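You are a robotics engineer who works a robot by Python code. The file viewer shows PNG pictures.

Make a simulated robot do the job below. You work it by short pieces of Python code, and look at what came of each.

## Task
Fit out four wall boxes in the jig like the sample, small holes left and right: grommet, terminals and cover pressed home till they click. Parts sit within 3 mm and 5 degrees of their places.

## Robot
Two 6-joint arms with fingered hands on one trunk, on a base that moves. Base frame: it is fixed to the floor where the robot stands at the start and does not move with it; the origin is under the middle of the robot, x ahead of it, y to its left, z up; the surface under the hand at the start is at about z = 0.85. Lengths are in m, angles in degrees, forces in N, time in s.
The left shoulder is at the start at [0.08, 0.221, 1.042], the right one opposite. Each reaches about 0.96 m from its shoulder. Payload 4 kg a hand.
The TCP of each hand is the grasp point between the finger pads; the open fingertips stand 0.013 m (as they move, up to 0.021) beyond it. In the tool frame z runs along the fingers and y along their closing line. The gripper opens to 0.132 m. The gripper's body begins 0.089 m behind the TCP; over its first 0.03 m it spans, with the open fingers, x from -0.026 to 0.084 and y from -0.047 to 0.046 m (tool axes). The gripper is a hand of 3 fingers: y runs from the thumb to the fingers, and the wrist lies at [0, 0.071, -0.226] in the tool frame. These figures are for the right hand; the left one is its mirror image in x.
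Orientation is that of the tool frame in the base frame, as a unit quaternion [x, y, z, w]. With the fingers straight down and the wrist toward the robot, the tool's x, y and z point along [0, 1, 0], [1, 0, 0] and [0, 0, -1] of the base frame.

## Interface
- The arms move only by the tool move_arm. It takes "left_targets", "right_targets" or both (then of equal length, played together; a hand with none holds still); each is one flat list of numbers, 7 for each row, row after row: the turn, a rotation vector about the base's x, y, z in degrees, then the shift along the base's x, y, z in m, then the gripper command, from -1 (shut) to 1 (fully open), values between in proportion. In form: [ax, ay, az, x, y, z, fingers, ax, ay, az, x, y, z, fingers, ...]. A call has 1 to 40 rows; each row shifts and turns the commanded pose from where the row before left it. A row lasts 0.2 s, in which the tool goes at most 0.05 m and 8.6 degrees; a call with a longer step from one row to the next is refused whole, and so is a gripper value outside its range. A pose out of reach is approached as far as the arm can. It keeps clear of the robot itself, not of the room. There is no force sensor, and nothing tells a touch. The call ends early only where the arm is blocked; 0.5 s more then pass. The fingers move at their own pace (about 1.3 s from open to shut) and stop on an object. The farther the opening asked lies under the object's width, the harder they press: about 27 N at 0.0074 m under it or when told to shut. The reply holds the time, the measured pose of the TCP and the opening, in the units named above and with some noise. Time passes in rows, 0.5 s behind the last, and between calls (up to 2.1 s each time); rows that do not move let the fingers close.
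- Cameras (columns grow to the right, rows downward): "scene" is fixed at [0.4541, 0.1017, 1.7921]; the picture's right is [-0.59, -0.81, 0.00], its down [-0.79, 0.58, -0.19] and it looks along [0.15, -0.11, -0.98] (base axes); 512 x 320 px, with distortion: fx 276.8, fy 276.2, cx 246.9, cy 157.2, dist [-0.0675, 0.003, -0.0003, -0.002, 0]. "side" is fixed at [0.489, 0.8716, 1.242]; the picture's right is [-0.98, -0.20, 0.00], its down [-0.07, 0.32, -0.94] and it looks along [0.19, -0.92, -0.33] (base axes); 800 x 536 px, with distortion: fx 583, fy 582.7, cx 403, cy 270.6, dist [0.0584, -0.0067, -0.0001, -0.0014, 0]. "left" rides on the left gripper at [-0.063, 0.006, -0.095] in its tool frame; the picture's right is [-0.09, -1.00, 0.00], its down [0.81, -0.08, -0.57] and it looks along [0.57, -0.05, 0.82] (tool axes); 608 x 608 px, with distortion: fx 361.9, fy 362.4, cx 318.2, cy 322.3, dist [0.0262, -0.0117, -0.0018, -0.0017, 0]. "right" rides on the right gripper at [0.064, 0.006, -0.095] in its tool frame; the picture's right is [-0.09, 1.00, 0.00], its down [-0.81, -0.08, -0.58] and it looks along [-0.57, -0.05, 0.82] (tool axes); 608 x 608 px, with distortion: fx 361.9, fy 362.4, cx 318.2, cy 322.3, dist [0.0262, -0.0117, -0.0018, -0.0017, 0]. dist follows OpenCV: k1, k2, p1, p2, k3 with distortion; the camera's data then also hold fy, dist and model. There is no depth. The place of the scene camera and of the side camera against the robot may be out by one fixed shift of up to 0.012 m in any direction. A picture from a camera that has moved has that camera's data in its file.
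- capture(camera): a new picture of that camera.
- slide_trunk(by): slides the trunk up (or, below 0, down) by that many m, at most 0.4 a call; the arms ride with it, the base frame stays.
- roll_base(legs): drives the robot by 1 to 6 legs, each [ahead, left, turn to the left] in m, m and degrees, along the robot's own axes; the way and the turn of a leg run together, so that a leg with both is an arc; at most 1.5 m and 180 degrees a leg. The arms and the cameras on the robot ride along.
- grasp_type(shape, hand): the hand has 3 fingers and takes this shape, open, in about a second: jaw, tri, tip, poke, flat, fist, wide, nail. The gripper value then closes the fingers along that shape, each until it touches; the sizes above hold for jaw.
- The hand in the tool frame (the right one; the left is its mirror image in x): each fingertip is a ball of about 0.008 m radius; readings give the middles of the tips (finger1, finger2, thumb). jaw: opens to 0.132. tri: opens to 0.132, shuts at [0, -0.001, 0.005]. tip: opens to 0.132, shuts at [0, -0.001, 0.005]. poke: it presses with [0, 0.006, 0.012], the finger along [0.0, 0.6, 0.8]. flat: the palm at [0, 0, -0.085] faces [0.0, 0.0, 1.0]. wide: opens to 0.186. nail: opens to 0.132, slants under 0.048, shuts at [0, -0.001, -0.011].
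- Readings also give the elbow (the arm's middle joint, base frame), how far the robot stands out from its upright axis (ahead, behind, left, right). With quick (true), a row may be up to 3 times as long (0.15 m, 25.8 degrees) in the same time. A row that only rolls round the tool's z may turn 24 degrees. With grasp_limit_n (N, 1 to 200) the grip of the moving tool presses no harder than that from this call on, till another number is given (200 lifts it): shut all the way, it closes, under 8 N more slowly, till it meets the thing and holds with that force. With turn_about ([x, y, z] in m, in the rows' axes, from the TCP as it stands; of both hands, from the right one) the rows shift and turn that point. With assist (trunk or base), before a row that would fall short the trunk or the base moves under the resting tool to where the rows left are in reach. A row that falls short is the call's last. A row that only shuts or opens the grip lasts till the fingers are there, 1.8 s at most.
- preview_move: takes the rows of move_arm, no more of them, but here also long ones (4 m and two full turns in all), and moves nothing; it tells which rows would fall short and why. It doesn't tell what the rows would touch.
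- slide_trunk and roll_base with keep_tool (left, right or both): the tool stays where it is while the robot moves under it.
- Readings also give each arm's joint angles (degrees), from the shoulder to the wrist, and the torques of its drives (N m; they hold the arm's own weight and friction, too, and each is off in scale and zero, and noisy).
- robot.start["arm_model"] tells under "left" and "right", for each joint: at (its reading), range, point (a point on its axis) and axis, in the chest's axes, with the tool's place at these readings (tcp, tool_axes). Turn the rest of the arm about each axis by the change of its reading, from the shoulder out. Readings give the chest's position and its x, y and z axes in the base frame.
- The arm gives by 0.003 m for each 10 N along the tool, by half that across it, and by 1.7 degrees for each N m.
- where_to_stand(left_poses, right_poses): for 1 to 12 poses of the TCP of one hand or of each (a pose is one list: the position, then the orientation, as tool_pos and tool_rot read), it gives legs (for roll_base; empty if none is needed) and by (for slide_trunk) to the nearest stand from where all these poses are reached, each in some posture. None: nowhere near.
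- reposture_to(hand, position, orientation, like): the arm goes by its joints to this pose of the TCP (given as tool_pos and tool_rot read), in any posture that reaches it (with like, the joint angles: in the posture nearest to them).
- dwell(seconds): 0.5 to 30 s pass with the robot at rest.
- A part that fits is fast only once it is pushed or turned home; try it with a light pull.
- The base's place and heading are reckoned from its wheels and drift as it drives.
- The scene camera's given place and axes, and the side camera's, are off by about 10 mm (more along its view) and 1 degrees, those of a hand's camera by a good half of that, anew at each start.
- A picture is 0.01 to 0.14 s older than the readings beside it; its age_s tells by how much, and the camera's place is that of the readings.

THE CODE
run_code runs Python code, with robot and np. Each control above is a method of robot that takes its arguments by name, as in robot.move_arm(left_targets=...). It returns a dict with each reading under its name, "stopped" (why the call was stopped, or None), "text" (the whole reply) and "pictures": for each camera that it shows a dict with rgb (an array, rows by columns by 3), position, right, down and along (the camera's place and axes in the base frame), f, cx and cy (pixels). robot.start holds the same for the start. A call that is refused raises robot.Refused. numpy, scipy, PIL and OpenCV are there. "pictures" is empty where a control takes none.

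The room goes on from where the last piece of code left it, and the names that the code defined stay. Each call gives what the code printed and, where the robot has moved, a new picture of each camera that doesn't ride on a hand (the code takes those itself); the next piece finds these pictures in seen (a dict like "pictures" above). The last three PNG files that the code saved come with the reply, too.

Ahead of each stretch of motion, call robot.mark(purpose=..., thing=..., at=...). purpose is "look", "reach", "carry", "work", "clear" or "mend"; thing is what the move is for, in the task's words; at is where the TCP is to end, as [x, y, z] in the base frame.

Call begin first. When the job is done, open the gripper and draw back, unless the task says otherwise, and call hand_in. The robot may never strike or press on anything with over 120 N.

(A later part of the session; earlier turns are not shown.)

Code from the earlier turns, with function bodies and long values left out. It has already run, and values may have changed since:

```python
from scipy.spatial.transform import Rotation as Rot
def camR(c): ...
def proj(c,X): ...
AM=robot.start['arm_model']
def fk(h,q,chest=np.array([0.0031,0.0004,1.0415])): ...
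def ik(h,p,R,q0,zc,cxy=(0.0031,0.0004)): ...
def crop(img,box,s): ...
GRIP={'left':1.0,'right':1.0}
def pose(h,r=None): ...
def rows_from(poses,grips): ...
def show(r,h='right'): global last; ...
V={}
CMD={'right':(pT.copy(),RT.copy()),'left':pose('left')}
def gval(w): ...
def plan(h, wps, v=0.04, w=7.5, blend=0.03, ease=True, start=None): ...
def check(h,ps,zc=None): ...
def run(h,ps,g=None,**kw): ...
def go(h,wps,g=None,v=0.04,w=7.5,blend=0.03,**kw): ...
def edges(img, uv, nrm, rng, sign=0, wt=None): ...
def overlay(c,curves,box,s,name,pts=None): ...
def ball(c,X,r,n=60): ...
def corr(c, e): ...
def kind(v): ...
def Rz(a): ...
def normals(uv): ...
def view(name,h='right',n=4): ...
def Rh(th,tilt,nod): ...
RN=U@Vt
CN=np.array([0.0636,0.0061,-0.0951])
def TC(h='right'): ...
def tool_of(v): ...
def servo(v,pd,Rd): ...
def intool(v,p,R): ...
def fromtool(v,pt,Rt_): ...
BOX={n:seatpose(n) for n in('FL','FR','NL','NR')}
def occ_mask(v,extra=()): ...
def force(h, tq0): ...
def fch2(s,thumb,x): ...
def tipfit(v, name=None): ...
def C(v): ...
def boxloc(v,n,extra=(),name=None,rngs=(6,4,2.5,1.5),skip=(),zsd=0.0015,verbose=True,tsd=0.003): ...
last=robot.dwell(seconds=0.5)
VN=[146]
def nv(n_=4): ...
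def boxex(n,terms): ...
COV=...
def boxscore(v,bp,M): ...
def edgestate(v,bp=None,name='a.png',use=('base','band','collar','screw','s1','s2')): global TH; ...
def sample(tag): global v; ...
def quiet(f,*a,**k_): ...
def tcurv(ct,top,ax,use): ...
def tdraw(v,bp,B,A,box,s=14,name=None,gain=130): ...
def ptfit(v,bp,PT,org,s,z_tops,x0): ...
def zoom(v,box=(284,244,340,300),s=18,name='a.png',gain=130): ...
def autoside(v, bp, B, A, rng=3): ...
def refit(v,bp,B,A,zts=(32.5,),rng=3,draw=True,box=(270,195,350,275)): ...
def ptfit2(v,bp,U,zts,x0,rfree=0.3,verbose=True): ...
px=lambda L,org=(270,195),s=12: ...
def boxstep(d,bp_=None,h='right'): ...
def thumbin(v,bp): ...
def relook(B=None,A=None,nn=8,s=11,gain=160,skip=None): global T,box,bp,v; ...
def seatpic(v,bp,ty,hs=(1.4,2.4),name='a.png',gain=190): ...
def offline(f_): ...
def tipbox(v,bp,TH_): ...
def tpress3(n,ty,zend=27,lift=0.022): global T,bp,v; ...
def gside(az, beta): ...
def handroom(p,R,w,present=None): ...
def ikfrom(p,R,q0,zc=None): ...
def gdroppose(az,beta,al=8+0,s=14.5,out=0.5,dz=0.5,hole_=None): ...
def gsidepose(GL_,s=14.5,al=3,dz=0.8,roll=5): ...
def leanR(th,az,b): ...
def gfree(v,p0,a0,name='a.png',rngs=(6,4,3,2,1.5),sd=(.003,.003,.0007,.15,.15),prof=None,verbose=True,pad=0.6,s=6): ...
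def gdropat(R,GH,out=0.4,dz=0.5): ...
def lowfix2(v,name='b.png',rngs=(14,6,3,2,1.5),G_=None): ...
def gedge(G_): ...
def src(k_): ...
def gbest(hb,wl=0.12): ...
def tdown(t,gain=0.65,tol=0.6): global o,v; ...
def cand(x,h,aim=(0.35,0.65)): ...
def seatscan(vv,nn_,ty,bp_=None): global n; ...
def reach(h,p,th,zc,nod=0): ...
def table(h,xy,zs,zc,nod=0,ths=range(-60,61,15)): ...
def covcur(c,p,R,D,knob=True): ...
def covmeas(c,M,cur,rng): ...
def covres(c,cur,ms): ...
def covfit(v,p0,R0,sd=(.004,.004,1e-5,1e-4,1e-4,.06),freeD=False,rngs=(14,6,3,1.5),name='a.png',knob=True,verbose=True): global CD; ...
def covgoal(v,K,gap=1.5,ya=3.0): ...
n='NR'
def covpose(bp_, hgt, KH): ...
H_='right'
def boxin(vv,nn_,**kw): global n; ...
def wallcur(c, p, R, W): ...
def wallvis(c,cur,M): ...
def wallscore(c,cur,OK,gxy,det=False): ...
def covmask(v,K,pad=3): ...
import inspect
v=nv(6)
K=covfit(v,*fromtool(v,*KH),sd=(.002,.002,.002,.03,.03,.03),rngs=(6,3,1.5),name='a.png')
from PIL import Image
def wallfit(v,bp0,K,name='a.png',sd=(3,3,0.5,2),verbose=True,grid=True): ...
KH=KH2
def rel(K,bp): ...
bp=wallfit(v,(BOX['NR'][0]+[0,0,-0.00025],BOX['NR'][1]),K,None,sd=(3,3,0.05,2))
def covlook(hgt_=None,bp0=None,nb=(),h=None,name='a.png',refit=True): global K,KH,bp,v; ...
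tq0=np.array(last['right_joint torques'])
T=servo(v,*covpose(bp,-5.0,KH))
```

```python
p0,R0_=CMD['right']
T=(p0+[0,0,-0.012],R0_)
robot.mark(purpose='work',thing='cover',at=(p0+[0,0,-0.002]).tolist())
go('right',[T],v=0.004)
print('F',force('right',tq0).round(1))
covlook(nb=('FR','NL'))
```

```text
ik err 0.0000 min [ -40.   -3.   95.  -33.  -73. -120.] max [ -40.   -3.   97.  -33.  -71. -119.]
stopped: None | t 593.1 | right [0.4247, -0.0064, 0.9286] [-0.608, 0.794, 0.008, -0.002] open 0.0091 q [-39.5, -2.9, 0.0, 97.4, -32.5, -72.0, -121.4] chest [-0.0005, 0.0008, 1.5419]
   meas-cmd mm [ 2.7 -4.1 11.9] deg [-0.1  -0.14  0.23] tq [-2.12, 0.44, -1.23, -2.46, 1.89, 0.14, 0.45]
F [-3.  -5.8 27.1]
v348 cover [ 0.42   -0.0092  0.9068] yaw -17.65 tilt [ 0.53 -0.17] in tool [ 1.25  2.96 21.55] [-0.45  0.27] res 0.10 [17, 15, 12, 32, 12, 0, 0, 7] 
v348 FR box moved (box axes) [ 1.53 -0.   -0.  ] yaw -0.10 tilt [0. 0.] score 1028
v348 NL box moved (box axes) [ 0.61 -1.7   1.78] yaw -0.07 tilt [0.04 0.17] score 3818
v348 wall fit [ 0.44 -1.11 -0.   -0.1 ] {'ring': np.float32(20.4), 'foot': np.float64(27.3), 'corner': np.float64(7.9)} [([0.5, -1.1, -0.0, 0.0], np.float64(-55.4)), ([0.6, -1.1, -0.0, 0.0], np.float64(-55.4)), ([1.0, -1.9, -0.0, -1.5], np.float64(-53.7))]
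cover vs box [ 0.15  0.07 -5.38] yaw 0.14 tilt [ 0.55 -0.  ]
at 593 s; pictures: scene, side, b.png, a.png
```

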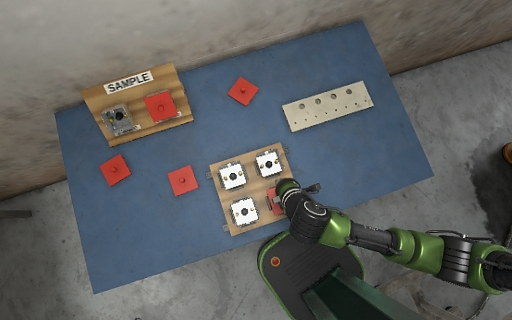

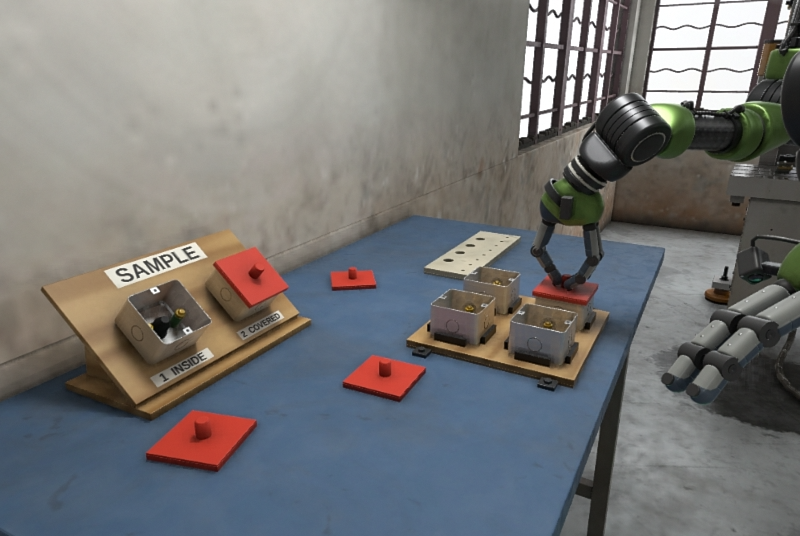

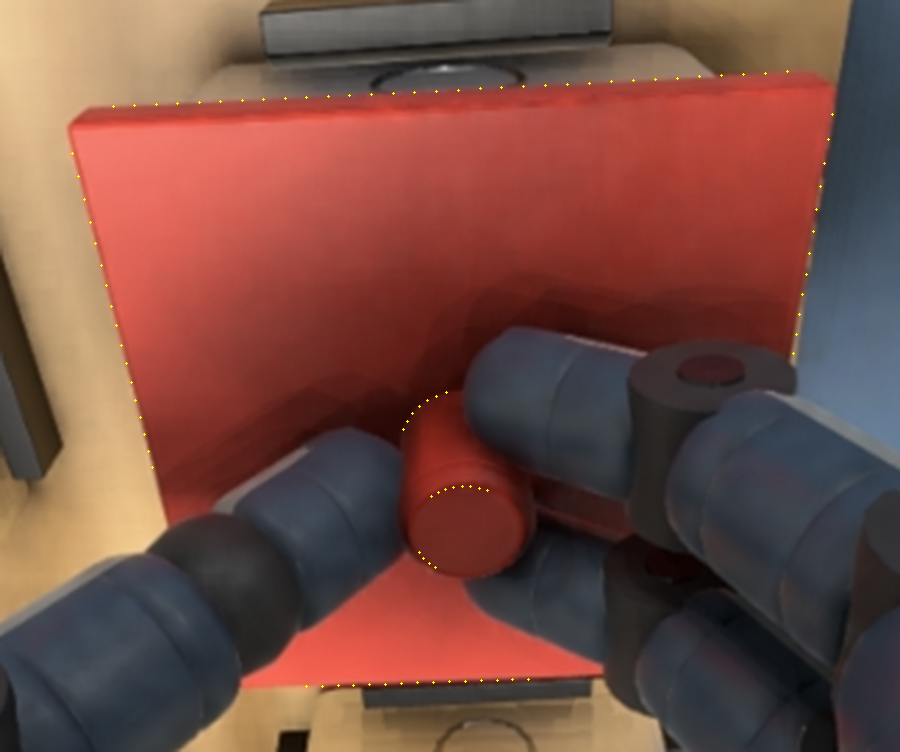

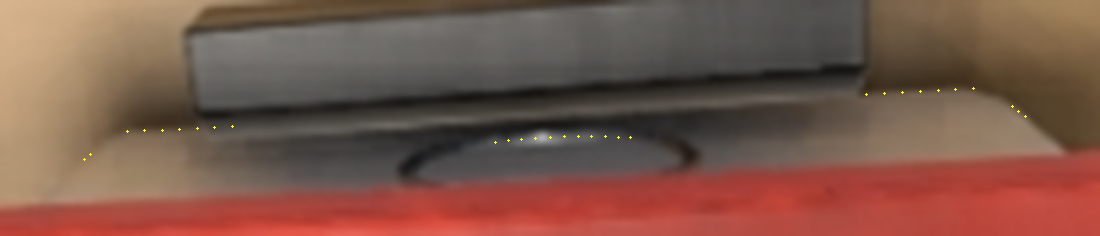

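```python
def avgcap(cam,n_=6): return np.mean([robot.capture(camera=cam)['pictures'][cam]['rgb'].astype(float) for _ in range(n_)],0)
sA=avgcap('side')
T=(p0+[0,0,0.002],R0_)
robot.mark(purpose='work',thing='cover',at=T[0].tolist())
go('right',[T],v=0.007)
print('F',force('right',tq0).round(1))
covlook(nb=('NL',))
sB=avgcap('side')
im=Image.new('RGB',(1400,700))
for i,s_ in enumerate((sA,sB)): im.paste(crop(s_,np.array([515,255,615,355]),7),(700*i,0))
im.save('c.png')
```

```text
ik err 0.0000 min [ -40.   -3.   96.  -33.  -73. -121.] max [ -40.   -3.   98.  -33.  -72. -120.]
stopped: None | t 594.3 | right [0.4252, -0.0061, 0.9313] [-0.609, 0.793, 0.012, -0.005] open 0.0073 q [-39.4, -3.1, 0.0, 98.5, -31.9, -72.9, -122.0] chest [0.0014, 0.0015, 1.5415]
   meas-cmd mm [ 3.2 -3.8  0.6] deg [0.06 0.41 0.39] tq [-0.2, 7.58, -1.14, 7.7, -0.34, 0.14, -0.07]
F [ 0.8  1.6 -3. ]
v349 cover [ 0.4191 -0.0082  0.9079] yaw -17.82 tilt [-1.    0.07] in tool [ 1.09  2.85 22.62] [-0.2   2.25] res 0.14 [17, 16, 12, 32, 15, 0, 0, 7] 
v349 NL box moved (box axes) [-0.26 -1.47  0.31] yaw 0.12 tilt [0.01 0.25] score 3766
v349 wall fit [-0.3  -0.02 -0.   -0.11] {'ring': np.float32(35.6), 'foot': np.float64(26.0), 'corner': np.float64(13.4)} [([-0.3, -0.0, 0.0, -0.1], np.float64(-75.0)), ([-0.3, -0.0, 0.0, -0.1], np.float64(-75.0)), ([-0.3, -0.0, -0.0, -0.1], np.float64(-75.0))]
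cover vs box [-0.24 -0.27 -3.78] yaw -0.03 tilt [-0.98 -0.24]
at 594 s; pictures: scene, side, b.png, a.png, c.png
```

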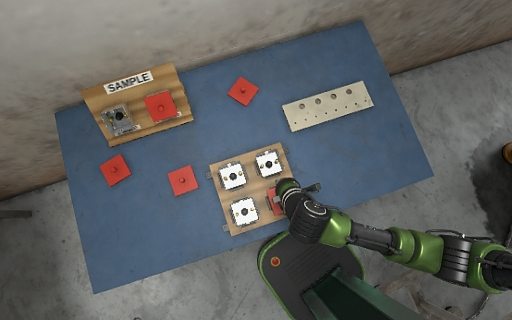

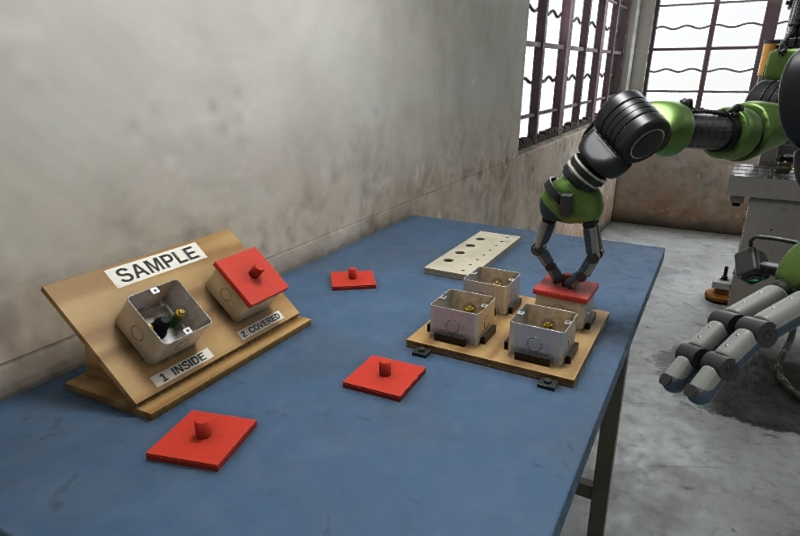

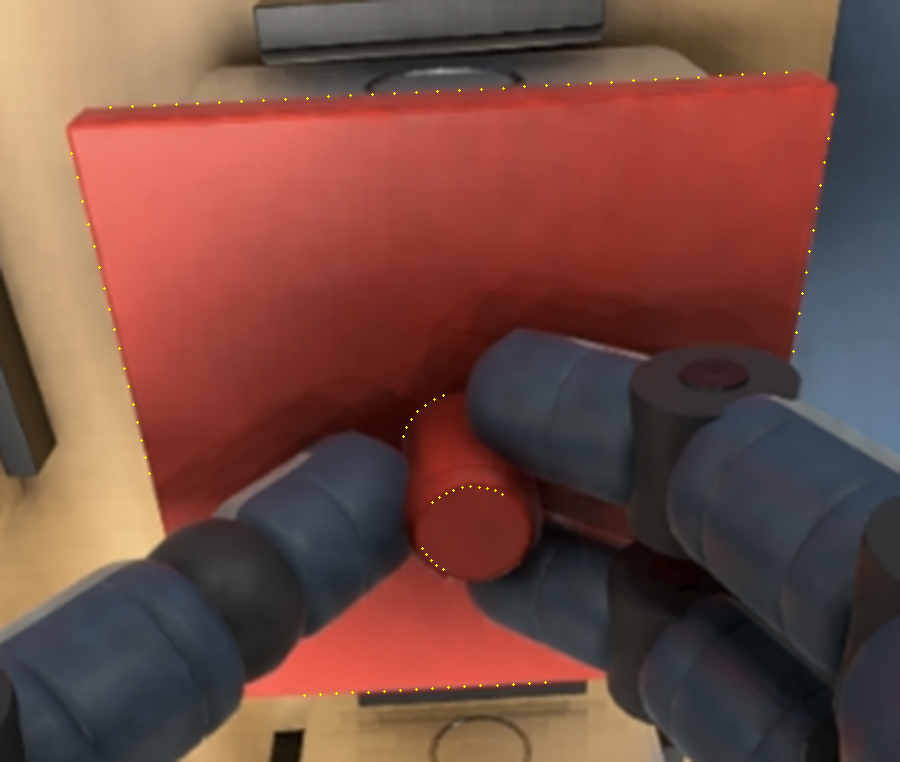

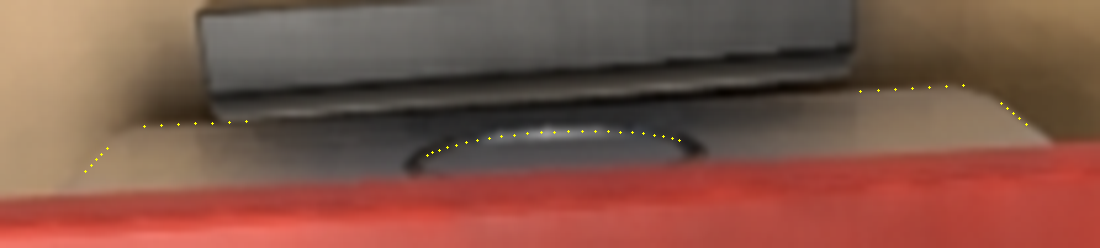

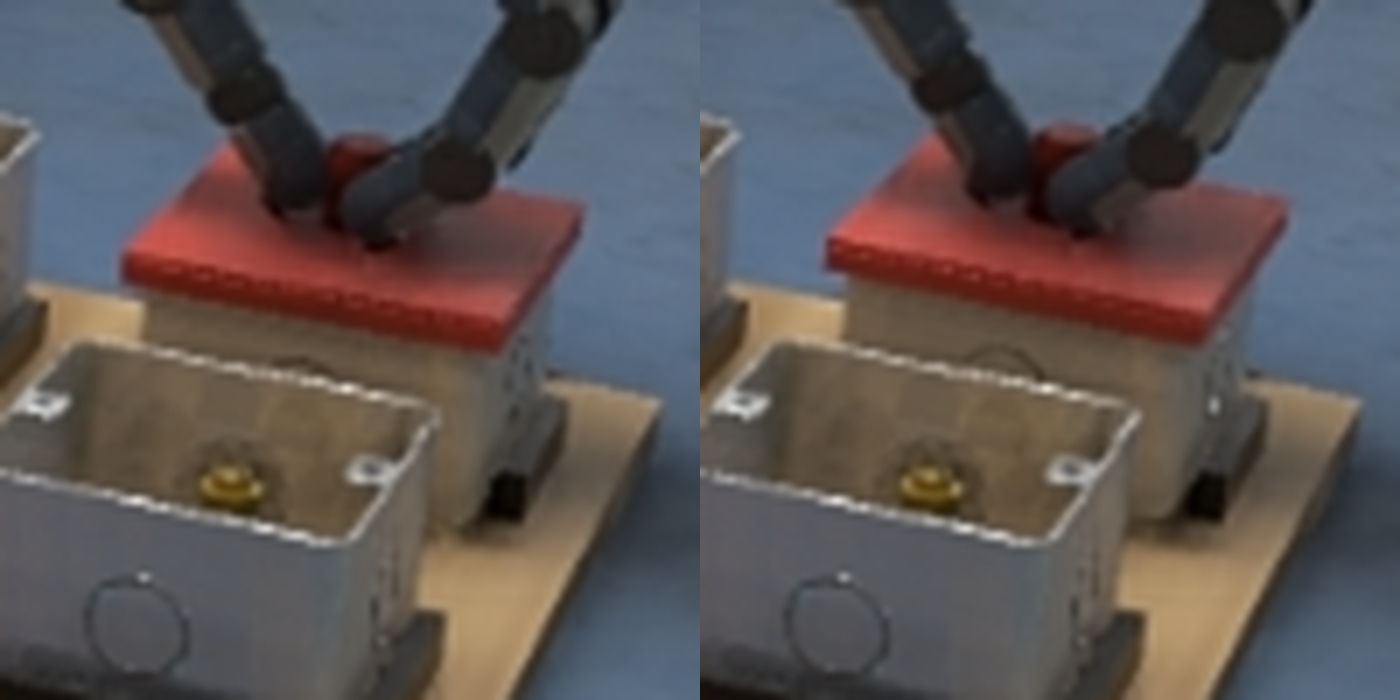

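```python
for zc in (1.28,1.32):
    print(zc)
    print(' R c2',table('right',COV['c2'][:2],[0.871,0.93],zc,ths=range(-40,31,10)),'FR',table('right',BOX['FR'][0][:2],[0.915,0.98],zc,ths=range(-60,1,10)))
    print(' L c1',table('left',COV['c1'][:2],[0.871,0.93],zc,ths=(-104,-15,0,15,30,45,75)),'NL',table('left',BOX['NL'][0][:2],[0.915,0.98],zc,ths=(-107,-30,-17,0,15,30,45,72)))
    print(' L c0',table('left',COV['c0'][:2],[0.871,0.92],zc,ths=(-30,-15,-3.5,15,30,45,86)),'FL',table('left',BOX['FL'][0][:2],[0.915,0.98],zc,ths=(-107,-30,-17,0,15,30,45,73)))
print(AM['left']['range'])
```

```text
1.28
 R c2 [-40, -30, -20, -10, 0] FR [-30, -20, -10, 0]
 L c1 [-15, 15, 30, 45, 75] NL [-30, 0]
 L c0 [-15, -3.5, 30, 45] FL [-30, 0, 15, 30]
1.32
 R c2 [-40, -30, -20, -10, 0] FR [-40, -30, -20, -10, 0]
 L c1 [-15, 15, 30, 45, 75] NL [-30, 0, 15, 30]
 L c0 [-3.5, 30] FL [-30, 0, 15, 30, 45]
[[-107.0, 107.0], [-66.0, 124.0], [0.0, 0.0], [2.0, 147.0], [-164.0, 164.0], [-115.0, 115.0], [-172.0, 172.0]]
at 594 s; pictures: none, as the robot has not moved
```

```python
np.set_printoptions(linewidth=200)
for nm,p_,ths in (('c1',np.r_[COV['c1'][:2],0.871],(-60,-40,-25,-15,15,30,45,75)),('NL',np.r_[BOX['NL'][0][:2],0.92],(-60,-40,-28,0,15,30,45,72)),('c0',np.r_[COV['c0'][:2],0.871],(-30,-15,-3.5,22,30,45)),('FL',np.r_[BOX['FL'][0][:2],0.92],(-40,-28,0,15,30,45))):
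    for th in ths:
        q,e=reach('left',p_,th,1.30);print(nm,th,q.round(),'%.4f'%e)
for nm,p_,ths in (('c2',np.r_[COV['c2'][:2],0.871],(-10,0,10,18)),('FR',np.r_[BOX['FR'][0][:2],0.92],(-45,-35,-25,-17))):
    for th in ths:
        q,e=reach('right',p_,th,1.30);print(nm,th,q.round(),'%.4f'%e)
```

```text
c1 -60 [  6.  28.   0.  86.  36. -95. 123.] 0.0000
c1 -40 [  5.  25.   0.  91.  27. -86. 141.] 0.0000
c1 -25 [  3.  24.   0.  93.  18. -81. 155.] 0.0000
c1 -15 [  2.  23.   0.  95.  11. -79. 165.] 0.0000
c1 15 [  -2.   23.    0.   94.  -11.  -79. -164.] 0.0000
c1 30 [  -4.   24.    0.   93.  -21.  -83. -150.] 0.0000
c1 45 [  -6.   26.    0.   90.  -30.  -88. -136.] 0.0000
c1 75 [  -7.   31.    0.   81.  -41. -102. -111.] 0.0000
NL -60 [  -8.    6.    0.  129.   32. -105.  145.] 0.0000
NL -40 [-12.   3.   0. 132.  18. -99. 160.] 0.0000
NL -28 [-14.   3.   0. 133.   9. -96. 170.] 0.0000
NL 0 [ -20.    3.    0.  133.  -13.  -97. -166.] 0.0000
NL 15 [ -23.    4.    0.  131.  -24. -101. -154.] 0.0000
NL 30 [ -25.    6.    0.  129.  -33. -106. -143.] 0.0000
NL 45 [ -26.    8.    0.  126.  -41. -113. -132.] 0.0000
NL 72 [ -27.    6.    0.  124.  -49. -115. -113.] 0.0404
c0 -30 [ 17.  68.   0.  12.  35. -55. 119.] 0.0029
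c0 -15 [ 15.  60.   0.  28.  24. -54. 142.] 0.0000
c0 -3.5 [ 14.  57.   0.  33.  14. -53. 158.] 0.0000
c0 22 [  12.   56.    0.   35.   -8.  -52. -167.] 0.0000
c0 30 [  11.   57.    0.   33.  -15.  -53. -156.] 0.0000
c0 45 [   9.   62.    0.   24.  -27.  -55. -135.] 0.0000
FL -40 [-13.  19.   0. 110.  17. -92. 159.] 0.0000
FL -28 [-14.  18.   0. 111.   9. -90. 170.] 0.0000
FL 0 [ -19.   19.    0.  111.  -12.  -91. -166.] 0.0000
FL 15 [ -21.   20.    0.  109.  -22.  -94. -153.] 0.0000
FL 30 [ -23.   21.    0.  107.  -31.  -99. -141.] 0.0000
FL 45 [ -24.   23.    0.  103.  -38. -106. -129.] 0.0000
c2 -10 [ -10.   49.    0.   49.  -14.  -61. -157.] 0.0000
c2 0 [  -9.   49.    0.   50.   -6.  -59. -170.] 0.0000
c2 10 [ -10.   49.    0.   49.   -7.  -59. -172.] 0.0279
c2 18 [ -11.   49.    0.   48.   -8.  -57. -172.] 0.0542
FR -45 [ -29.   21.    0.  107.  -41. -110. -126.] 0.0000
FR -35 [ -29.   20.    0.  109.  -37. -105. -134.] 0.0000
FR -25 [ -28.   18.    0.  111.  -31. -101. -141.] 0.0000
FR -17 [ -27.   17.    0.  113.  -27.  -98. -147.] 0.0000
at 594 s; pictures: none, as the robot has not moved
```

```python
from scipy.spatial.transform import Slerp
def resamp(h,ps,n_):
    pts=[CMD[h]]+ps;t=np.arange(len(pts));tt=np.linspace(0,len(ps),n_+1)[1:];sl=Slerp(t,Rot.from_matrix([x[1] for x in pts]));PP=np.array([x[0] for x in pts])
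    return [(np.array([np.interp(u,t,PP[:,i]) for i in range(3)]),sl(u).as_matrix()) for u in tt]
def run2(psL,psR,gL=None,gR=None,**kw):
    assert len(psL)==len(psR);n_=len(psL);G={}
    for h,g in (('left',gL),('right',gR)):
        g=GRIP[h] if g is None else g;G[h]=list(g) if np.ndim(g) else [g]*n_
    r=robot.move_arm(left_targets=rows_from([CMD['left']]+psL,G['left']),right_targets=rows_from([CMD['right']]+psR,G['right']),**kw)
    for h,ps in (('left',psL),('right',psR)):
        CMD[h]=ps[-1];GRIP[h]=G[h][-1];show(r,h);p,R=pose(h);print('   meas-cmd mm',((p-CMD[h][0])*1000).round(1),'deg',np.degrees(Rot.from_matrix(R@CMD[h][1].T).as_rotvec()).round(2))
    if r['stopped']: print(r['text'])
    return r
ZC=1.305;dzt=last['chest position'][2]-ZC
pS=(p0+[0,0,-0.0017],R0_)
hR=(np.r_[COV['c2'][:2],0.908+dzt],Rh(-6,0,0));hL=(np.r_[COV['c1'][:2],0.912+dzt],Rh(-33,0,0))
psR=plan('right',[(pS[0]+[0,0,0.06],R0_),hR],start=pS,blend=0.025);psL=plan('left',[hL])
print(len(psR),len(psL),check('right',psR),check('left',psL))
for th in (-15,-19,-22):
    for zc in (1.305,1.29,1.275): 
        q,e=reach('left',np.r_[COV['c0'][:2],0.871],th,zc);print(th,zc,q.round(),'%.4f'%e)
print(reach('left',np.r_[BOX['NL'][0][:2],0.92],-36,1.305),reach('left',np.r_[BOX['FL'][0][:2],0.92],-32,1.29),reach('right',np.r_[BOX['FR'][0][:2],0.915],-42,1.305))
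```

```text
ik err 0.0000 min [ -40.   -3.   54.  -32.  -80. -163.] max [  -9.   50.  106.  -11.  -65. -122.]
ik err 0.0269 min [   4.  -14.   95.  -11. -115.  -11.] max [ 39.  27. 120.  29. -88. 149.]
14 18 3.9407502607779536e-08 0.026926979588091225
-15 1.305 [ 15.  60.   0.  26.  24. -53. 141.] 0.0000
-15 1.29 [ 15.  59.   0.  31.  23. -57. 143.] 0.0000
-15 1.275 [ 15.  59.   0.  34.  22. -59. 144.] 0.0000
-19 1.305 [ 16.  62.   0.  22.  27. -53. 135.] 0.0000
-19 1.29 [ 16.  61.   0.  28.  26. -57. 137.] 0.0000
-19 1.275 [ 16.  60.   0.  32.  25. -60. 139.] 0.0000
-22 1.305 [ 16.  65.   0.  17.  30. -53. 130.] 0.0000
-22 1.29 [ 16.  62.   0.  26.  28. -57. 133.] 0.0000
-22 1.275 [ 16.  61.   0.  30.  27. -61. 135.] 0.0000
(array([-12.3167,   2.5431,   0.    , 131.8933,  15.1216, -96.8055, 163.2893]), np.float64(2.430169625575809e-13)) (array([-13.74  ,  19.3399,   0.    , 111.5839,  11.6825, -92.4723, 166.3577]), np.float64(4.4977135038517665e-07)) (array([ -29.2569,   19.8337,    0.    ,  106.8714,  -39.5003, -107.1352, -127.5081]), np.float64(4.21650684233574e-12))
at 594 s; pictures: none, as the robot has not moved
```

```python
ZC=1.298;dzt=last['chest position'][2]-ZC
hR=(np.r_[COV['c2'][:2],0.908+dzt],Rh(-6,0,0));hL=(np.r_[COV['c1'][:2],0.912+dzt],Rh(-33,0,0))
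pL,RL=CMD['left']
for th,tl,nd,f in ((250,0,20,0.45),(250,0,30,0.5),(250,20,20,0.5),(250,-20,20,0.5),(260,0,0,0.55),(240,0,0,0.5),(260,20,0,0.5),(260,-20,0,0.5),(250,0,-20,0.5)):
    via=(pL+(hL[0]-pL)*[f,f,f*0.6],Rh(th,tl,nd));ps=plan('left',[via,hL],blend=0.06);print(th,tl,nd,f,len(ps),end=' ');check('left',ps)
```

```text
250 0 20 0.45 22 ik err 0.1054 min [   4.  -13.   91.  -12. -115.  -14.] max [ 40.  27. 119.  58. -89. 150.]
250 0 30 0.5 23 ik err 0.1186 min [   4.  -13.   83.  -12. -115.  -14.] max [ 40.  27. 119.  66. -89. 150.]
250 20 20 0.5 22 ik err 0.1239 min [   4.  -13.   74.  -13. -115.  -12.] max [ 39.  27. 119.  55. -89. 150.]
250 -20 20 0.5 22 ik err 0.0837 min [   4.  -13.   95.  -11. -115.  -15.] max [ 41.  27. 119.  63. -89. 150.]
260 0 0 0.55 19 ik err 0.0573 min [   4.  -14.   96.  -11. -115.  -11.] max [ 39.  27. 119.  44. -89. 150.]
240 0 0 0.5 20 ik err 0.0790 min [   4.  -13.   96.  -12. -115.  -12.] max [ 38.  27. 119.  44. -89. 150.]
260 20 0 0.5 20 ik err 0.0895 min [   4.  -14.   87.  -13. -115.  -11.] max [ 38.  27. 119.  42. -89. 150.]
260 -20 0 0.5 20 ik err 0.0342 min [   4.  -14.   96.  -10. -115.  -13.] max [ 40.  27. 120.  48. -89. 150.]
250 0 -20 0.5 18 ik err 0.0323 min [   4.  -14.   96.  -11. -115.  -10.] max [ 38.  27. 120.  31. -89. 150.]
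at 594 s; pictures: none, as the robot has not moved
```

```python
def jpath(h,T,q1seed,zc=None,v=0.04,w=7.5):
    zc=zc or last['chest position'][2];ch=np.array([0.0031,0.0004,zc])
    qa,ea,_=ik(h,*CMD[h],np.array(last[h+'_joint angles']),zc);qb,eb,_=ik(h,*T,q1seed,zc);assert max(ea,eb)<1e-3,(ea,eb)
    wps=[fk(h,qa+(qb-qa)*s,ch)[:2] for s in np.linspace(0,1,25)[1:-1]]+[T]
    return plan(h,wps,v,w,blend=0.005)
psL=jpath('left',hL,np.array([4,25,0,95,25,-88,149.]));print(len(psL));check('left',psL)
for p_,R_ in psL[::2]: print(p_.round(3),R_[:,2].round(2))
psR=plan('right',[(pS[0]+[0,0,0.06],R0_),hR],start=pS,blend=0.025);print(len(psR));check('right',psR)
for p_,R_ in psR[:5]: print(p_.round(3))
```

```text
20
ik err 0.0000 min [   4.  -14.   96.  -12. -107.  -12.] max [ 41.  27. 119.  23. -89. 150.]
[0.339 0.48  1.001] [ 0.42  0.43 -0.8 ]
[0.385 0.497 1.018] [ 0.42  0.54 -0.73]
[0.427 0.504 1.036] [ 0.38  0.62 -0.68]
[0.466 0.499 1.051] [ 0.33  0.67 -0.67]
[0.503 0.483 1.065] [ 0.26  0.67 -0.7 ]
[0.538 0.454 1.077] [ 0.19  0.63 -0.75]
[0.57  0.414 1.09 ] [ 0.13  0.54 -0.83]
[0.6   0.362 1.104] [ 0.08  0.41 -0.91]
[0.626 0.301 1.124] [ 0.04  0.24 -0.97]
[0.648 0.233 1.15 ] [ 0.01  0.04 -1.  ]
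14
ik err 0.0000 min [ -40.   -3.   54.  -32.  -80. -164.] max [  -9.   50.  106.  -11.  -66. -122.]
[ 0.422 -0.002  0.949]
[ 0.428 -0.004  0.982]
[ 0.454 -0.013  1.001]
[ 0.487 -0.023  1.016]
[ 0.52  -0.034  1.03 ]
at 594 s; pictures: none, as the robot has not moved
```

```python
robot.mark(purpose='clear',thing='cover',at=pS[0].tolist())
run('right',[pS,pS,pS],[-1,-1,gval(0.036)])
robot.mark(purpose='reach',thing='cover',at=(hR[0]-[0,0,dzt]).tolist())
r=robot.grasp_type(shape='tip',hand='left');show(r,'left')
psR=resamp('right',plan('right',[(pS[0]+[0,0,0.06],R0_),hR],blend=0.025),20)
run2(psL,psR,gL=gval(0.040),gR=gval(0.036))
r=robot.slide_trunk(by=float(ZC-last['chest position'][2]));z0=last['chest position'][2];show(r,'left');show(r,'right')
dz=last['chest position'][2]-z0
for h in CMD: CMD[h]=(CMD[h][0]+[0,0,dz],CMD[h][1]);print(h,(pose(h)[0]-CMD[h][0])*1000)
v=nv(6);vl='L%d'%VN[0];VN[0]+=1;view(vl,'left',6)
im=Image.new('RGB',(1216,608));im.paste(Image.fromarray(V[vl]['rgb'].astype(np.uint8)),(0,0));im.paste(Image.fromarray(V[v]['rgb'].astype(np.uint8)),(608,0));im.save('a.png');print(v,vl)
```

```text
stopped: None | t 596.3 | right [0.425, -0.0057, 0.9292] [-0.609, 0.793, 0.01, -0.004] open 0.0422 q [-39.5, -3.0, 0.0, 98.0, -32.1, -72.6, -121.8] chest [0.0009, 0.0013, 1.5417]
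   meas-cmd mm [ 3.  -3.4  2.2] deg [-0.05  0.18  0.39] tq [-0.27, 6.04, -2.02, 5.93, -0.07, 0.19, -0.01]
stopped: None | t 597.3 | left [0.3242, 0.4728, 0.9973] [0.52, 0.799, 0.293, 0.071] open 0.1321 q [41.9, -16.0, 0.0, 120.7, -12.9, -107.9, -17.7] chest [0.0012, 0.0012, 1.5417]
stopped: None | t 602.0 | left [0.6503, 0.2176, 1.1546] [-0.477, 0.879, -0.003, 0.0] open 0.0396 q [4.0, 26.7, 0.0, 97.2, 23.0, -89.9, 150.0] chest [0.0056, 0.0008, 1.5416]
   meas-cmd mm [-1.1 -1.2 -0.9] deg [-0.3  -0.16 -0.03]
stopped: None | t 602.0 | right [0.7956, -0.1276, 1.1508] [-0.669, 0.743, 0.001, -0.003] open 0.0354 q [-9.0, 49.6, 0.0, 55.5, -10.5, -66.6, -164.3] chest [0.0056, 0.0008, 1.5416]
   meas-cmd mm [ 1.7 -5.1 -0.7] deg [-0.14  0.33 -0.  ]
stopped: None | t 605.4 | left [0.6494, 0.217, 0.9118] [-0.475, 0.88, 0.0, -0.001] open 0.0396 q [4.0, 26.8, 0.0, 97.0, 22.9, -89.8, 149.8] chest [0.0043, -0.0002, 1.2988]
stopped: None | t 605.4 | right [0.7952, -0.1265, 0.9095] [-0.669, 0.743, 0.0, -0.002] open 0.0354 q [-9.0, 49.7, 0.0, 55.3, -10.5, -66.4, -164.2] chest [0.0043, -0.0002, 1.2988]
right [ 1.3 -4.   0.8]
left [-2.  -1.8 -0.9]
v350 L351
at 605 s; pictures: scene, side, a.png
```

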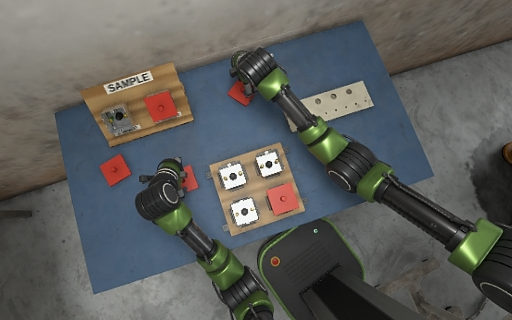

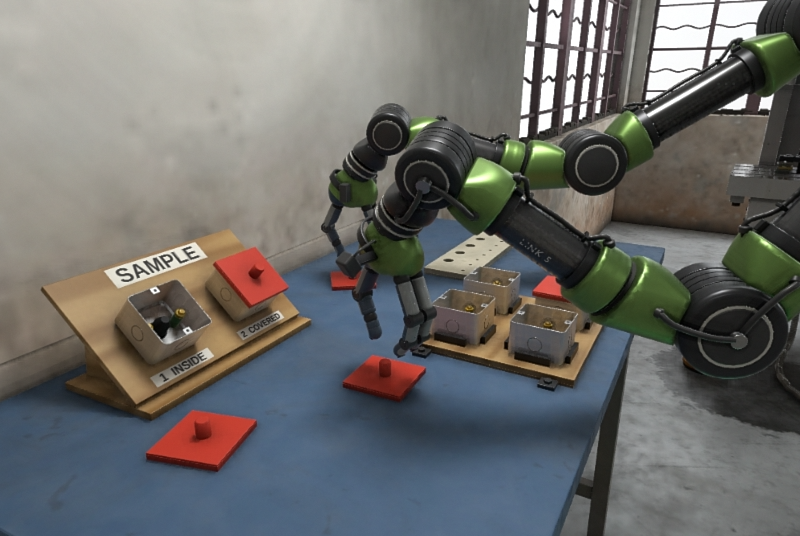

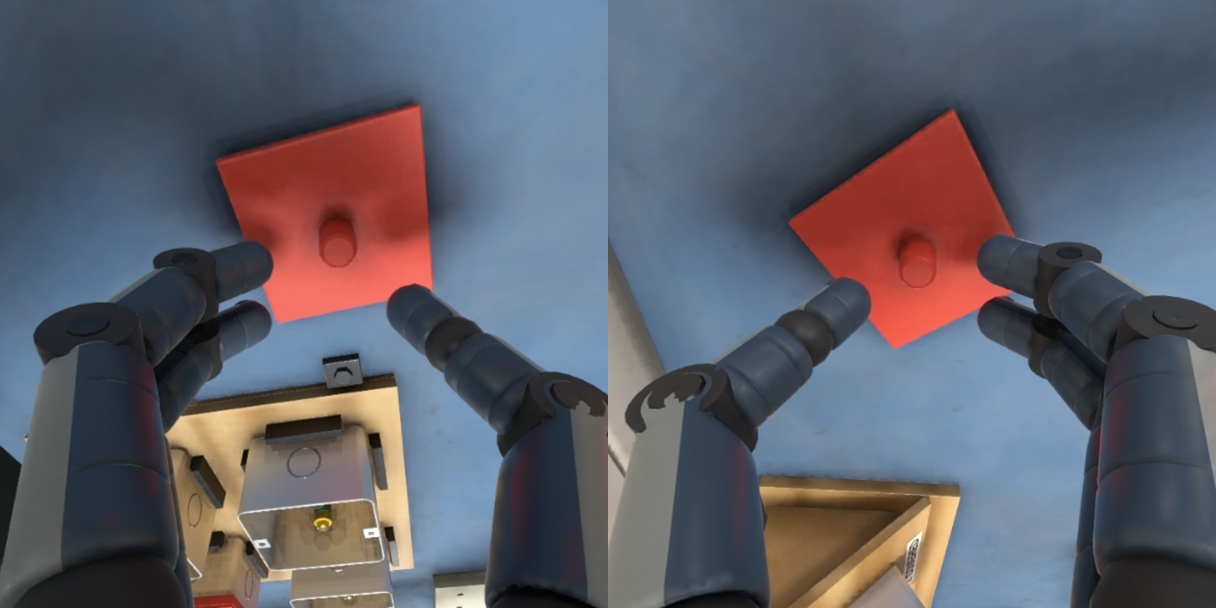

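```python
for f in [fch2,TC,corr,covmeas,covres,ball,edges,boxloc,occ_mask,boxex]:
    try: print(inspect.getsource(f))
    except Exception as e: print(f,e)
vr=v
K2=covfit(vr,np.r_[COV['c2'][:2],0.849],Rz(18.5),rngs=(20,10,5,3,2,1.5),name=None)
K2f=covfit(vr,*K2,sd=(.003,.003,.003,.03,.03,.03),rngs=(3,2,1.5),name='a.png')
tipfit(vr)
K1=covfit(vl,np.r_[COV['c1'][:2],0.849],Rz(-14.6),rngs=(20,10,5,3,2,1.5),name=None)
K1f=covfit(vl,*K1,sd=(.005,.005,.01,.05,.05,.05),rngs=(5,3,2,1.5),name='b.png')
print(V[vl]['read']['left_fingertips'],V[vr]['read']['right_fingertips'])
```

```text
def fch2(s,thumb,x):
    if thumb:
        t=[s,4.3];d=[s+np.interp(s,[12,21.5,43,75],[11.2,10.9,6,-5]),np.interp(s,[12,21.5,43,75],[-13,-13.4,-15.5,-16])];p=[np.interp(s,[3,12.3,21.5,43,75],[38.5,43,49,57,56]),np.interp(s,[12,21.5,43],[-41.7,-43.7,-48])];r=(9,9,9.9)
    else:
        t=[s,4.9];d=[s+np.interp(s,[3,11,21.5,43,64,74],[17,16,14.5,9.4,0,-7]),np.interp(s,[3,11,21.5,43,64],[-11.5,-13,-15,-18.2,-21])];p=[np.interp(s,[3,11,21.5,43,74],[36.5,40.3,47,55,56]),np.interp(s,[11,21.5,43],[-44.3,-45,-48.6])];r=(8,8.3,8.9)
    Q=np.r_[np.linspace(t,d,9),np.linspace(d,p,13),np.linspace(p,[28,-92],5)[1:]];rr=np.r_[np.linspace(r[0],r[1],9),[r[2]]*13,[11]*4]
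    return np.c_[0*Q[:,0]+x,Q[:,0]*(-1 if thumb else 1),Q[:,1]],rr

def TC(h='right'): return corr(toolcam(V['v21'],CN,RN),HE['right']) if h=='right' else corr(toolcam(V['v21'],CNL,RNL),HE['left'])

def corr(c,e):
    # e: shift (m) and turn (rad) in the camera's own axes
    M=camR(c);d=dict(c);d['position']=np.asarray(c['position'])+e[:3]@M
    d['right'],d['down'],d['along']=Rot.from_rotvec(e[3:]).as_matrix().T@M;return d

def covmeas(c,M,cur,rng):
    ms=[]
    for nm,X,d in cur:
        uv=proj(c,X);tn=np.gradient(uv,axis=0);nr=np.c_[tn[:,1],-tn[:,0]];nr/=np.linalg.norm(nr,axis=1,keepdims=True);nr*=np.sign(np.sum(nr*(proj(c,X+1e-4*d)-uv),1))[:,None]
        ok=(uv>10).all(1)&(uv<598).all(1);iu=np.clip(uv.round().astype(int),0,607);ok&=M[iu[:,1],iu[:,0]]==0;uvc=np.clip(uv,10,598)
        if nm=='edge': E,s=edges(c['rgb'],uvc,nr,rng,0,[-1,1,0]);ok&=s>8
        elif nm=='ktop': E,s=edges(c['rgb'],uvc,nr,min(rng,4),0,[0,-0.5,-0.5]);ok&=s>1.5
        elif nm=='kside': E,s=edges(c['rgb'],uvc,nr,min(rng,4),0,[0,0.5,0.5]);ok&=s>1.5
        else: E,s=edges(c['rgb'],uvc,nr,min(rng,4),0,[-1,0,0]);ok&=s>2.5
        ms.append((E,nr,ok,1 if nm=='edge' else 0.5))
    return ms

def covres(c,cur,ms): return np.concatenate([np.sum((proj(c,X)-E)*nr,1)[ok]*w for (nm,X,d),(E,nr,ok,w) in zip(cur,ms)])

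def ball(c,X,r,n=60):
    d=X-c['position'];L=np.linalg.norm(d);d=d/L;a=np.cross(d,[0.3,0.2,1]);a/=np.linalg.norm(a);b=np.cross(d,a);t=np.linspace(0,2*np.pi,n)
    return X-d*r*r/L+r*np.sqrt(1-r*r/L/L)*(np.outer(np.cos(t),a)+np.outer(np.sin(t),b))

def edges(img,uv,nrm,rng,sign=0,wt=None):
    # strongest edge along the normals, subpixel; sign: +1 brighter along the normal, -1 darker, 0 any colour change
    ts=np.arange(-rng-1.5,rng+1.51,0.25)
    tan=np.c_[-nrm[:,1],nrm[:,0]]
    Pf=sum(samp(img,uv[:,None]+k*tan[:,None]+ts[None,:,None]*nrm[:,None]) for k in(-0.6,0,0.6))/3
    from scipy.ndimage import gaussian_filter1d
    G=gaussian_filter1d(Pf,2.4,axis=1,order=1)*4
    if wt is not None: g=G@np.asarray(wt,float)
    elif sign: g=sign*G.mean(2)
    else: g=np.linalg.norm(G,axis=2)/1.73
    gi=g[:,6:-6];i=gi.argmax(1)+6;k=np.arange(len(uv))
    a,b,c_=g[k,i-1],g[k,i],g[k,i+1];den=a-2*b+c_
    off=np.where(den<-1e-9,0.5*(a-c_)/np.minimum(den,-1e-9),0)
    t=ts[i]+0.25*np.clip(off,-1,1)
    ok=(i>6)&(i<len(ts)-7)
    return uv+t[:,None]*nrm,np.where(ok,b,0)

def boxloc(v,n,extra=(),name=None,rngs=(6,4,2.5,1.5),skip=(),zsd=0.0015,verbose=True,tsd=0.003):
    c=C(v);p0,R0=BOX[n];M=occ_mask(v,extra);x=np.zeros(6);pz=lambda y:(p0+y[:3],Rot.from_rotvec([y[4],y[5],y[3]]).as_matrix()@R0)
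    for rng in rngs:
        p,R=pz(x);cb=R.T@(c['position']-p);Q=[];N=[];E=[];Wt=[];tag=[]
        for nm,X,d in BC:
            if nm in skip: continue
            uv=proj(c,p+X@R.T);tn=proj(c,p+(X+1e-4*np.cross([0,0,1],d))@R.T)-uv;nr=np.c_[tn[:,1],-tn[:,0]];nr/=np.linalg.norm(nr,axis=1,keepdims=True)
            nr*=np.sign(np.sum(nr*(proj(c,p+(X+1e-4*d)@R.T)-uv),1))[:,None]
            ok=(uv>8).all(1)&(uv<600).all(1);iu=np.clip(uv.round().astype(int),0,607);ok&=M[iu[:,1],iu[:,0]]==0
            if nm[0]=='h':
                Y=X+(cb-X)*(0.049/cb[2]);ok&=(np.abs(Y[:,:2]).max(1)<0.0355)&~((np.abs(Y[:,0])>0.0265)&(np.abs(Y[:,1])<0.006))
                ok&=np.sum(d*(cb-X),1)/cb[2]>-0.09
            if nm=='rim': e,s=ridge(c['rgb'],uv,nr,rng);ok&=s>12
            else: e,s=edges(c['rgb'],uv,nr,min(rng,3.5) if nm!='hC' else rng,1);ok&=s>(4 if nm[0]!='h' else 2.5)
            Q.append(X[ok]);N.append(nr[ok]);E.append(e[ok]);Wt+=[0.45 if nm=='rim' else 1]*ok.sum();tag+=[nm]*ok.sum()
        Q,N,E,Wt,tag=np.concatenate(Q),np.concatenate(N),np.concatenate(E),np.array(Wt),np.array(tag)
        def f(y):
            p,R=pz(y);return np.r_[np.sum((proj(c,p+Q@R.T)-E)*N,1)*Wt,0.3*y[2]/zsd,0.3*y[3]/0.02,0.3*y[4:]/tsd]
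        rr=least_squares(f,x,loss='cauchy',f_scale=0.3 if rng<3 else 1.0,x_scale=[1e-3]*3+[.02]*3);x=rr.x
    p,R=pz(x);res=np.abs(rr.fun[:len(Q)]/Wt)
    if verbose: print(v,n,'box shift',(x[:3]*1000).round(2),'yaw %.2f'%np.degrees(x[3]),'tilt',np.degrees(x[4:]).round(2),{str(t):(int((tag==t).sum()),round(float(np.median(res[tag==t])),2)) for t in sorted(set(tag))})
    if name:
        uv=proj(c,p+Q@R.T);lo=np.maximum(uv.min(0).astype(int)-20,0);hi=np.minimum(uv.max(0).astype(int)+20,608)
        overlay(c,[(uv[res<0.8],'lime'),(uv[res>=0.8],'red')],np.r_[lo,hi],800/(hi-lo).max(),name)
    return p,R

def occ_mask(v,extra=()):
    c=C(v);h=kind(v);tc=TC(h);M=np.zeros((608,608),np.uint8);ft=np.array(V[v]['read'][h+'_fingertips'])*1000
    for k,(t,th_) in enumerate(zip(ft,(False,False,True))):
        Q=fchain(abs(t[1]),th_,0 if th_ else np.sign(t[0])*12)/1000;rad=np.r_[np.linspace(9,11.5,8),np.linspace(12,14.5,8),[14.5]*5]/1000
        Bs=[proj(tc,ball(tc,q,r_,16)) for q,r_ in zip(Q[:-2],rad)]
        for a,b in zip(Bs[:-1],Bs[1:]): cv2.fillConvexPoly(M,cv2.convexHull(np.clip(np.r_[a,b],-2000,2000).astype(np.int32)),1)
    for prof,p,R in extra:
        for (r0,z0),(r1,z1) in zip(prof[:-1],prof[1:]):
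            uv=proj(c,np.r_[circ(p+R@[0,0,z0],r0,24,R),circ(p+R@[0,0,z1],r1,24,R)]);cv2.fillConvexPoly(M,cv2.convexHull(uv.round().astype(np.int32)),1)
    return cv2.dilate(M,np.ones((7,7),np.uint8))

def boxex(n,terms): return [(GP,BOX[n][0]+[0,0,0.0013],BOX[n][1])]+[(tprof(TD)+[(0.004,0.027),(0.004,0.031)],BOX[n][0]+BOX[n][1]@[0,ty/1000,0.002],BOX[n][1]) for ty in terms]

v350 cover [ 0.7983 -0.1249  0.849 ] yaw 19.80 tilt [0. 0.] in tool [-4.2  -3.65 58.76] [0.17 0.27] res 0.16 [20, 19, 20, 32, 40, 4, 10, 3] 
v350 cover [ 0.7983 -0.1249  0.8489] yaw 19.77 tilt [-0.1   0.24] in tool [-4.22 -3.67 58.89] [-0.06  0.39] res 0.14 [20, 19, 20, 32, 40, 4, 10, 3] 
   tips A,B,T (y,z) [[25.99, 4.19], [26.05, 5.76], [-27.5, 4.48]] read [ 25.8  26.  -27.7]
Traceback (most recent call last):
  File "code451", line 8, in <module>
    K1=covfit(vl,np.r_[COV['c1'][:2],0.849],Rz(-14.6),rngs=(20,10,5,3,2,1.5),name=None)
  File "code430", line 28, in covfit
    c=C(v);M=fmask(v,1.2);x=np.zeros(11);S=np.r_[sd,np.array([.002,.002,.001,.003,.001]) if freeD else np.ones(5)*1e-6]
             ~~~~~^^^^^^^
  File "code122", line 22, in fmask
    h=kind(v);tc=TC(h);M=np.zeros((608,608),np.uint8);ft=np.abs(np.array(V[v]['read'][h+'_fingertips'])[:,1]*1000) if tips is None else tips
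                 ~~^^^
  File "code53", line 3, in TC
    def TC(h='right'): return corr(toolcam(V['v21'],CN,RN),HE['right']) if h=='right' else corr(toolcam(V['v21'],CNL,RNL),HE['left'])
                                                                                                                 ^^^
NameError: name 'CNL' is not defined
at 605 s; pictures: a.png
```

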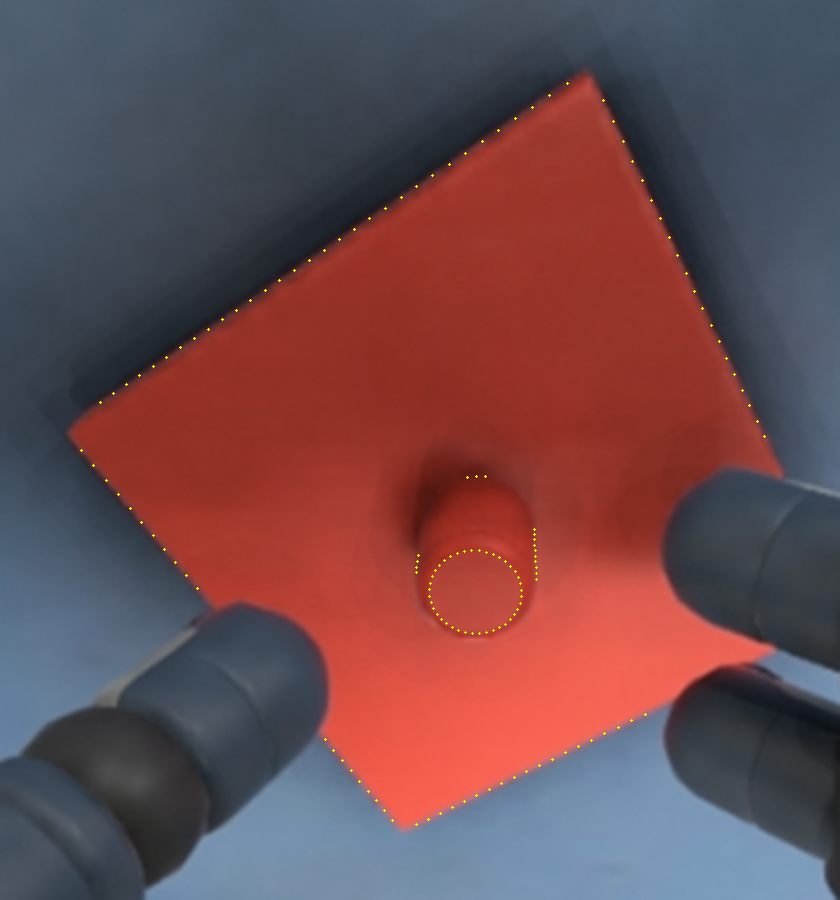

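```python
print(CN,RN)
def nomcam(h,n_=30):
    P=[];M=[]
    for i in range(n_):
        r=robot.capture(camera=h);c=r['pictures'][h]
        if h+'_tool_pos' not in r: return None
        p,R=pose(h,r);P.append(R.T@(np.array(c['position'])-p));M.append(camR(c)@R)
    U,_,Vt=np.linalg.svd(np.mean(M,0));return np.mean(P,0),U@Vt,np.std(P,0)
print(nomcam('right',8));print(nomcam('left',12))
print({k:V[vl][k] for k in V[vl] if k not in('rgb','rs','read')})
print(V[vl]['read']['left_fingertips'],V[vr]['read']['right_fingertips'])
```

```text
[ 0.0636  0.0061 -0.0951] [[-0.0929  0.9957 -0.0001]
 [-0.8148 -0.076  -0.5747]
 [-0.5722 -0.0533  0.8184]]
None
None
{'position': array([0.6796, 0.2726, 1.0053]), 'right': array([ 0.8847, -0.4662, -0.0004]), 'down': array([-0.3809, -0.7233,  0.576 ]), 'along': array([-0.2688, -0.5094, -0.8175]), 'f': 361.9, 'cx': 318.2, 'cy': 322.3, 'fy': 362.4, 'dist': array([ 0.0262, -0.0117, -0.0018, -0.0017,  0.    ]), 'model': 'radial', 'age_s': 0.049, 'spread': array([0., 0., 0.]), 'tool': (array([0.6494, 0.217 , 0.9118]), array([[-0.5488, -0.836 , -0.0018],
       [-0.836 ,  0.5488, -0.0009],
       [ 0.0018,  0.0009, -1.    ]])), 'cmd': (array([0.6514, 0.2188, 0.9127]), array([[-0.5446, -0.8387, -0.    ],
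       [-0.8387,  0.5446, -0.    ],
       [ 0.    , -0.    , -1.    ]]))}
[[-0.0123, 0.0279, 0.0048], [0.0136, 0.0278, 0.0047], [-0.0003, -0.0291, 0.0037]] [[0.0119, 0.0258, 0.0055], [-0.0124, 0.026, 0.0042], [0.0005, -0.0277, 0.0038]]
at 605 s; pictures: none, as the robot has not moved
```

```python
CNL=CN*[-1,1,1];RNL=RN*[-1,1,1];RNL[0]*=-1;print(RNL,np.linalg.det(RNL),np.linalg.det(RN))
print(tool_of(vl)[0],V[vl]['tool'][0])
K1=covfit(vl,np.r_[COV['c1'][:2],0.849],Rz(-14.6),sd=(.006,.006,.006,1e-4,1e-4,.06),rngs=(20,10,5,3,2,1.5),name=None)
K1f=covfit(vl,*K1,sd=(.005,.005,.01,.05,.05,.05),rngs=(5,3,2,1.5),name='b.png')
def tipmeas(v,ys,rng):
    h=kind(v);c=dict(TC(h));c['rgb']=C(v)['rgb'];m=1 if h=='right' else -1;out=[]
    for (x,z,r,sg),y in zip(((12*m,4.9,8,m),(-12*m,4.9,8,m),(0,4.3,9,-m)),ys):
        uv=proj(c,ball(c,np.array([x,y,z])/1000,r/1000,48));nn=normals(uv);nn*=np.sign(np.sum(nn*(uv-uv.mean(0)),1))[:,None]
        E,s=edges(c['rgb'],uv,nn,rng,0);ok=(s>4)&(nn[:,0]*sg<-0.35);out.append((x,z,r,E,nn,ok))
    return out
def tipres(v,ys,ms):
    c=TC(kind(v));return np.concatenate([np.sum((proj(c,ball(c,np.array([x,y,z])/1000,r/1000,48))-E)*nn,1)[ok] for (x,z,r,E,nn,ok),y in zip(ms,ys)])
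ys=np.array([28.,28,-29.4])
c=dict(TC('left'));c['rgb']=V[vl]['rgb']
overlay(c,[proj(c,ball(c,np.array([x,y,z])/1000,r/1000,48)) for (x,z,r),y in zip(((-12,4.9,8),(12,4.9,8),(0,4.3,9)),ys)],np.array([200,200,460,400]),4,'a.png')
```

```text
[[-0.0929 -0.9957  0.0001]
 [ 0.8148 -0.076  -0.5747]
 [ 0.5722 -0.0533  0.8184]] 0.999999999999999 0.999999999999999
[0.6499 0.2159 0.9103] [0.6494 0.217  0.9118]
L351 cover [0.6581 0.2148 0.8414] yaw -14.02 tilt [ 0. -0.] in tool [-3.7  -7.47 68.94] [0.09 0.01] res 0.16 [32, 32, 23, 21, 40, 10, 10, 0] 
L351 cover [0.6581 0.2148 0.8414] yaw -14.03 tilt [ 0.28 -0.19] in tool [-3.72 -7.44 68.93] [ 0.09 -0.33] res 0.13 [32, 32, 23, 21, 40, 10, 10, 0]
at 605 s; pictures: b.png, a.png
```

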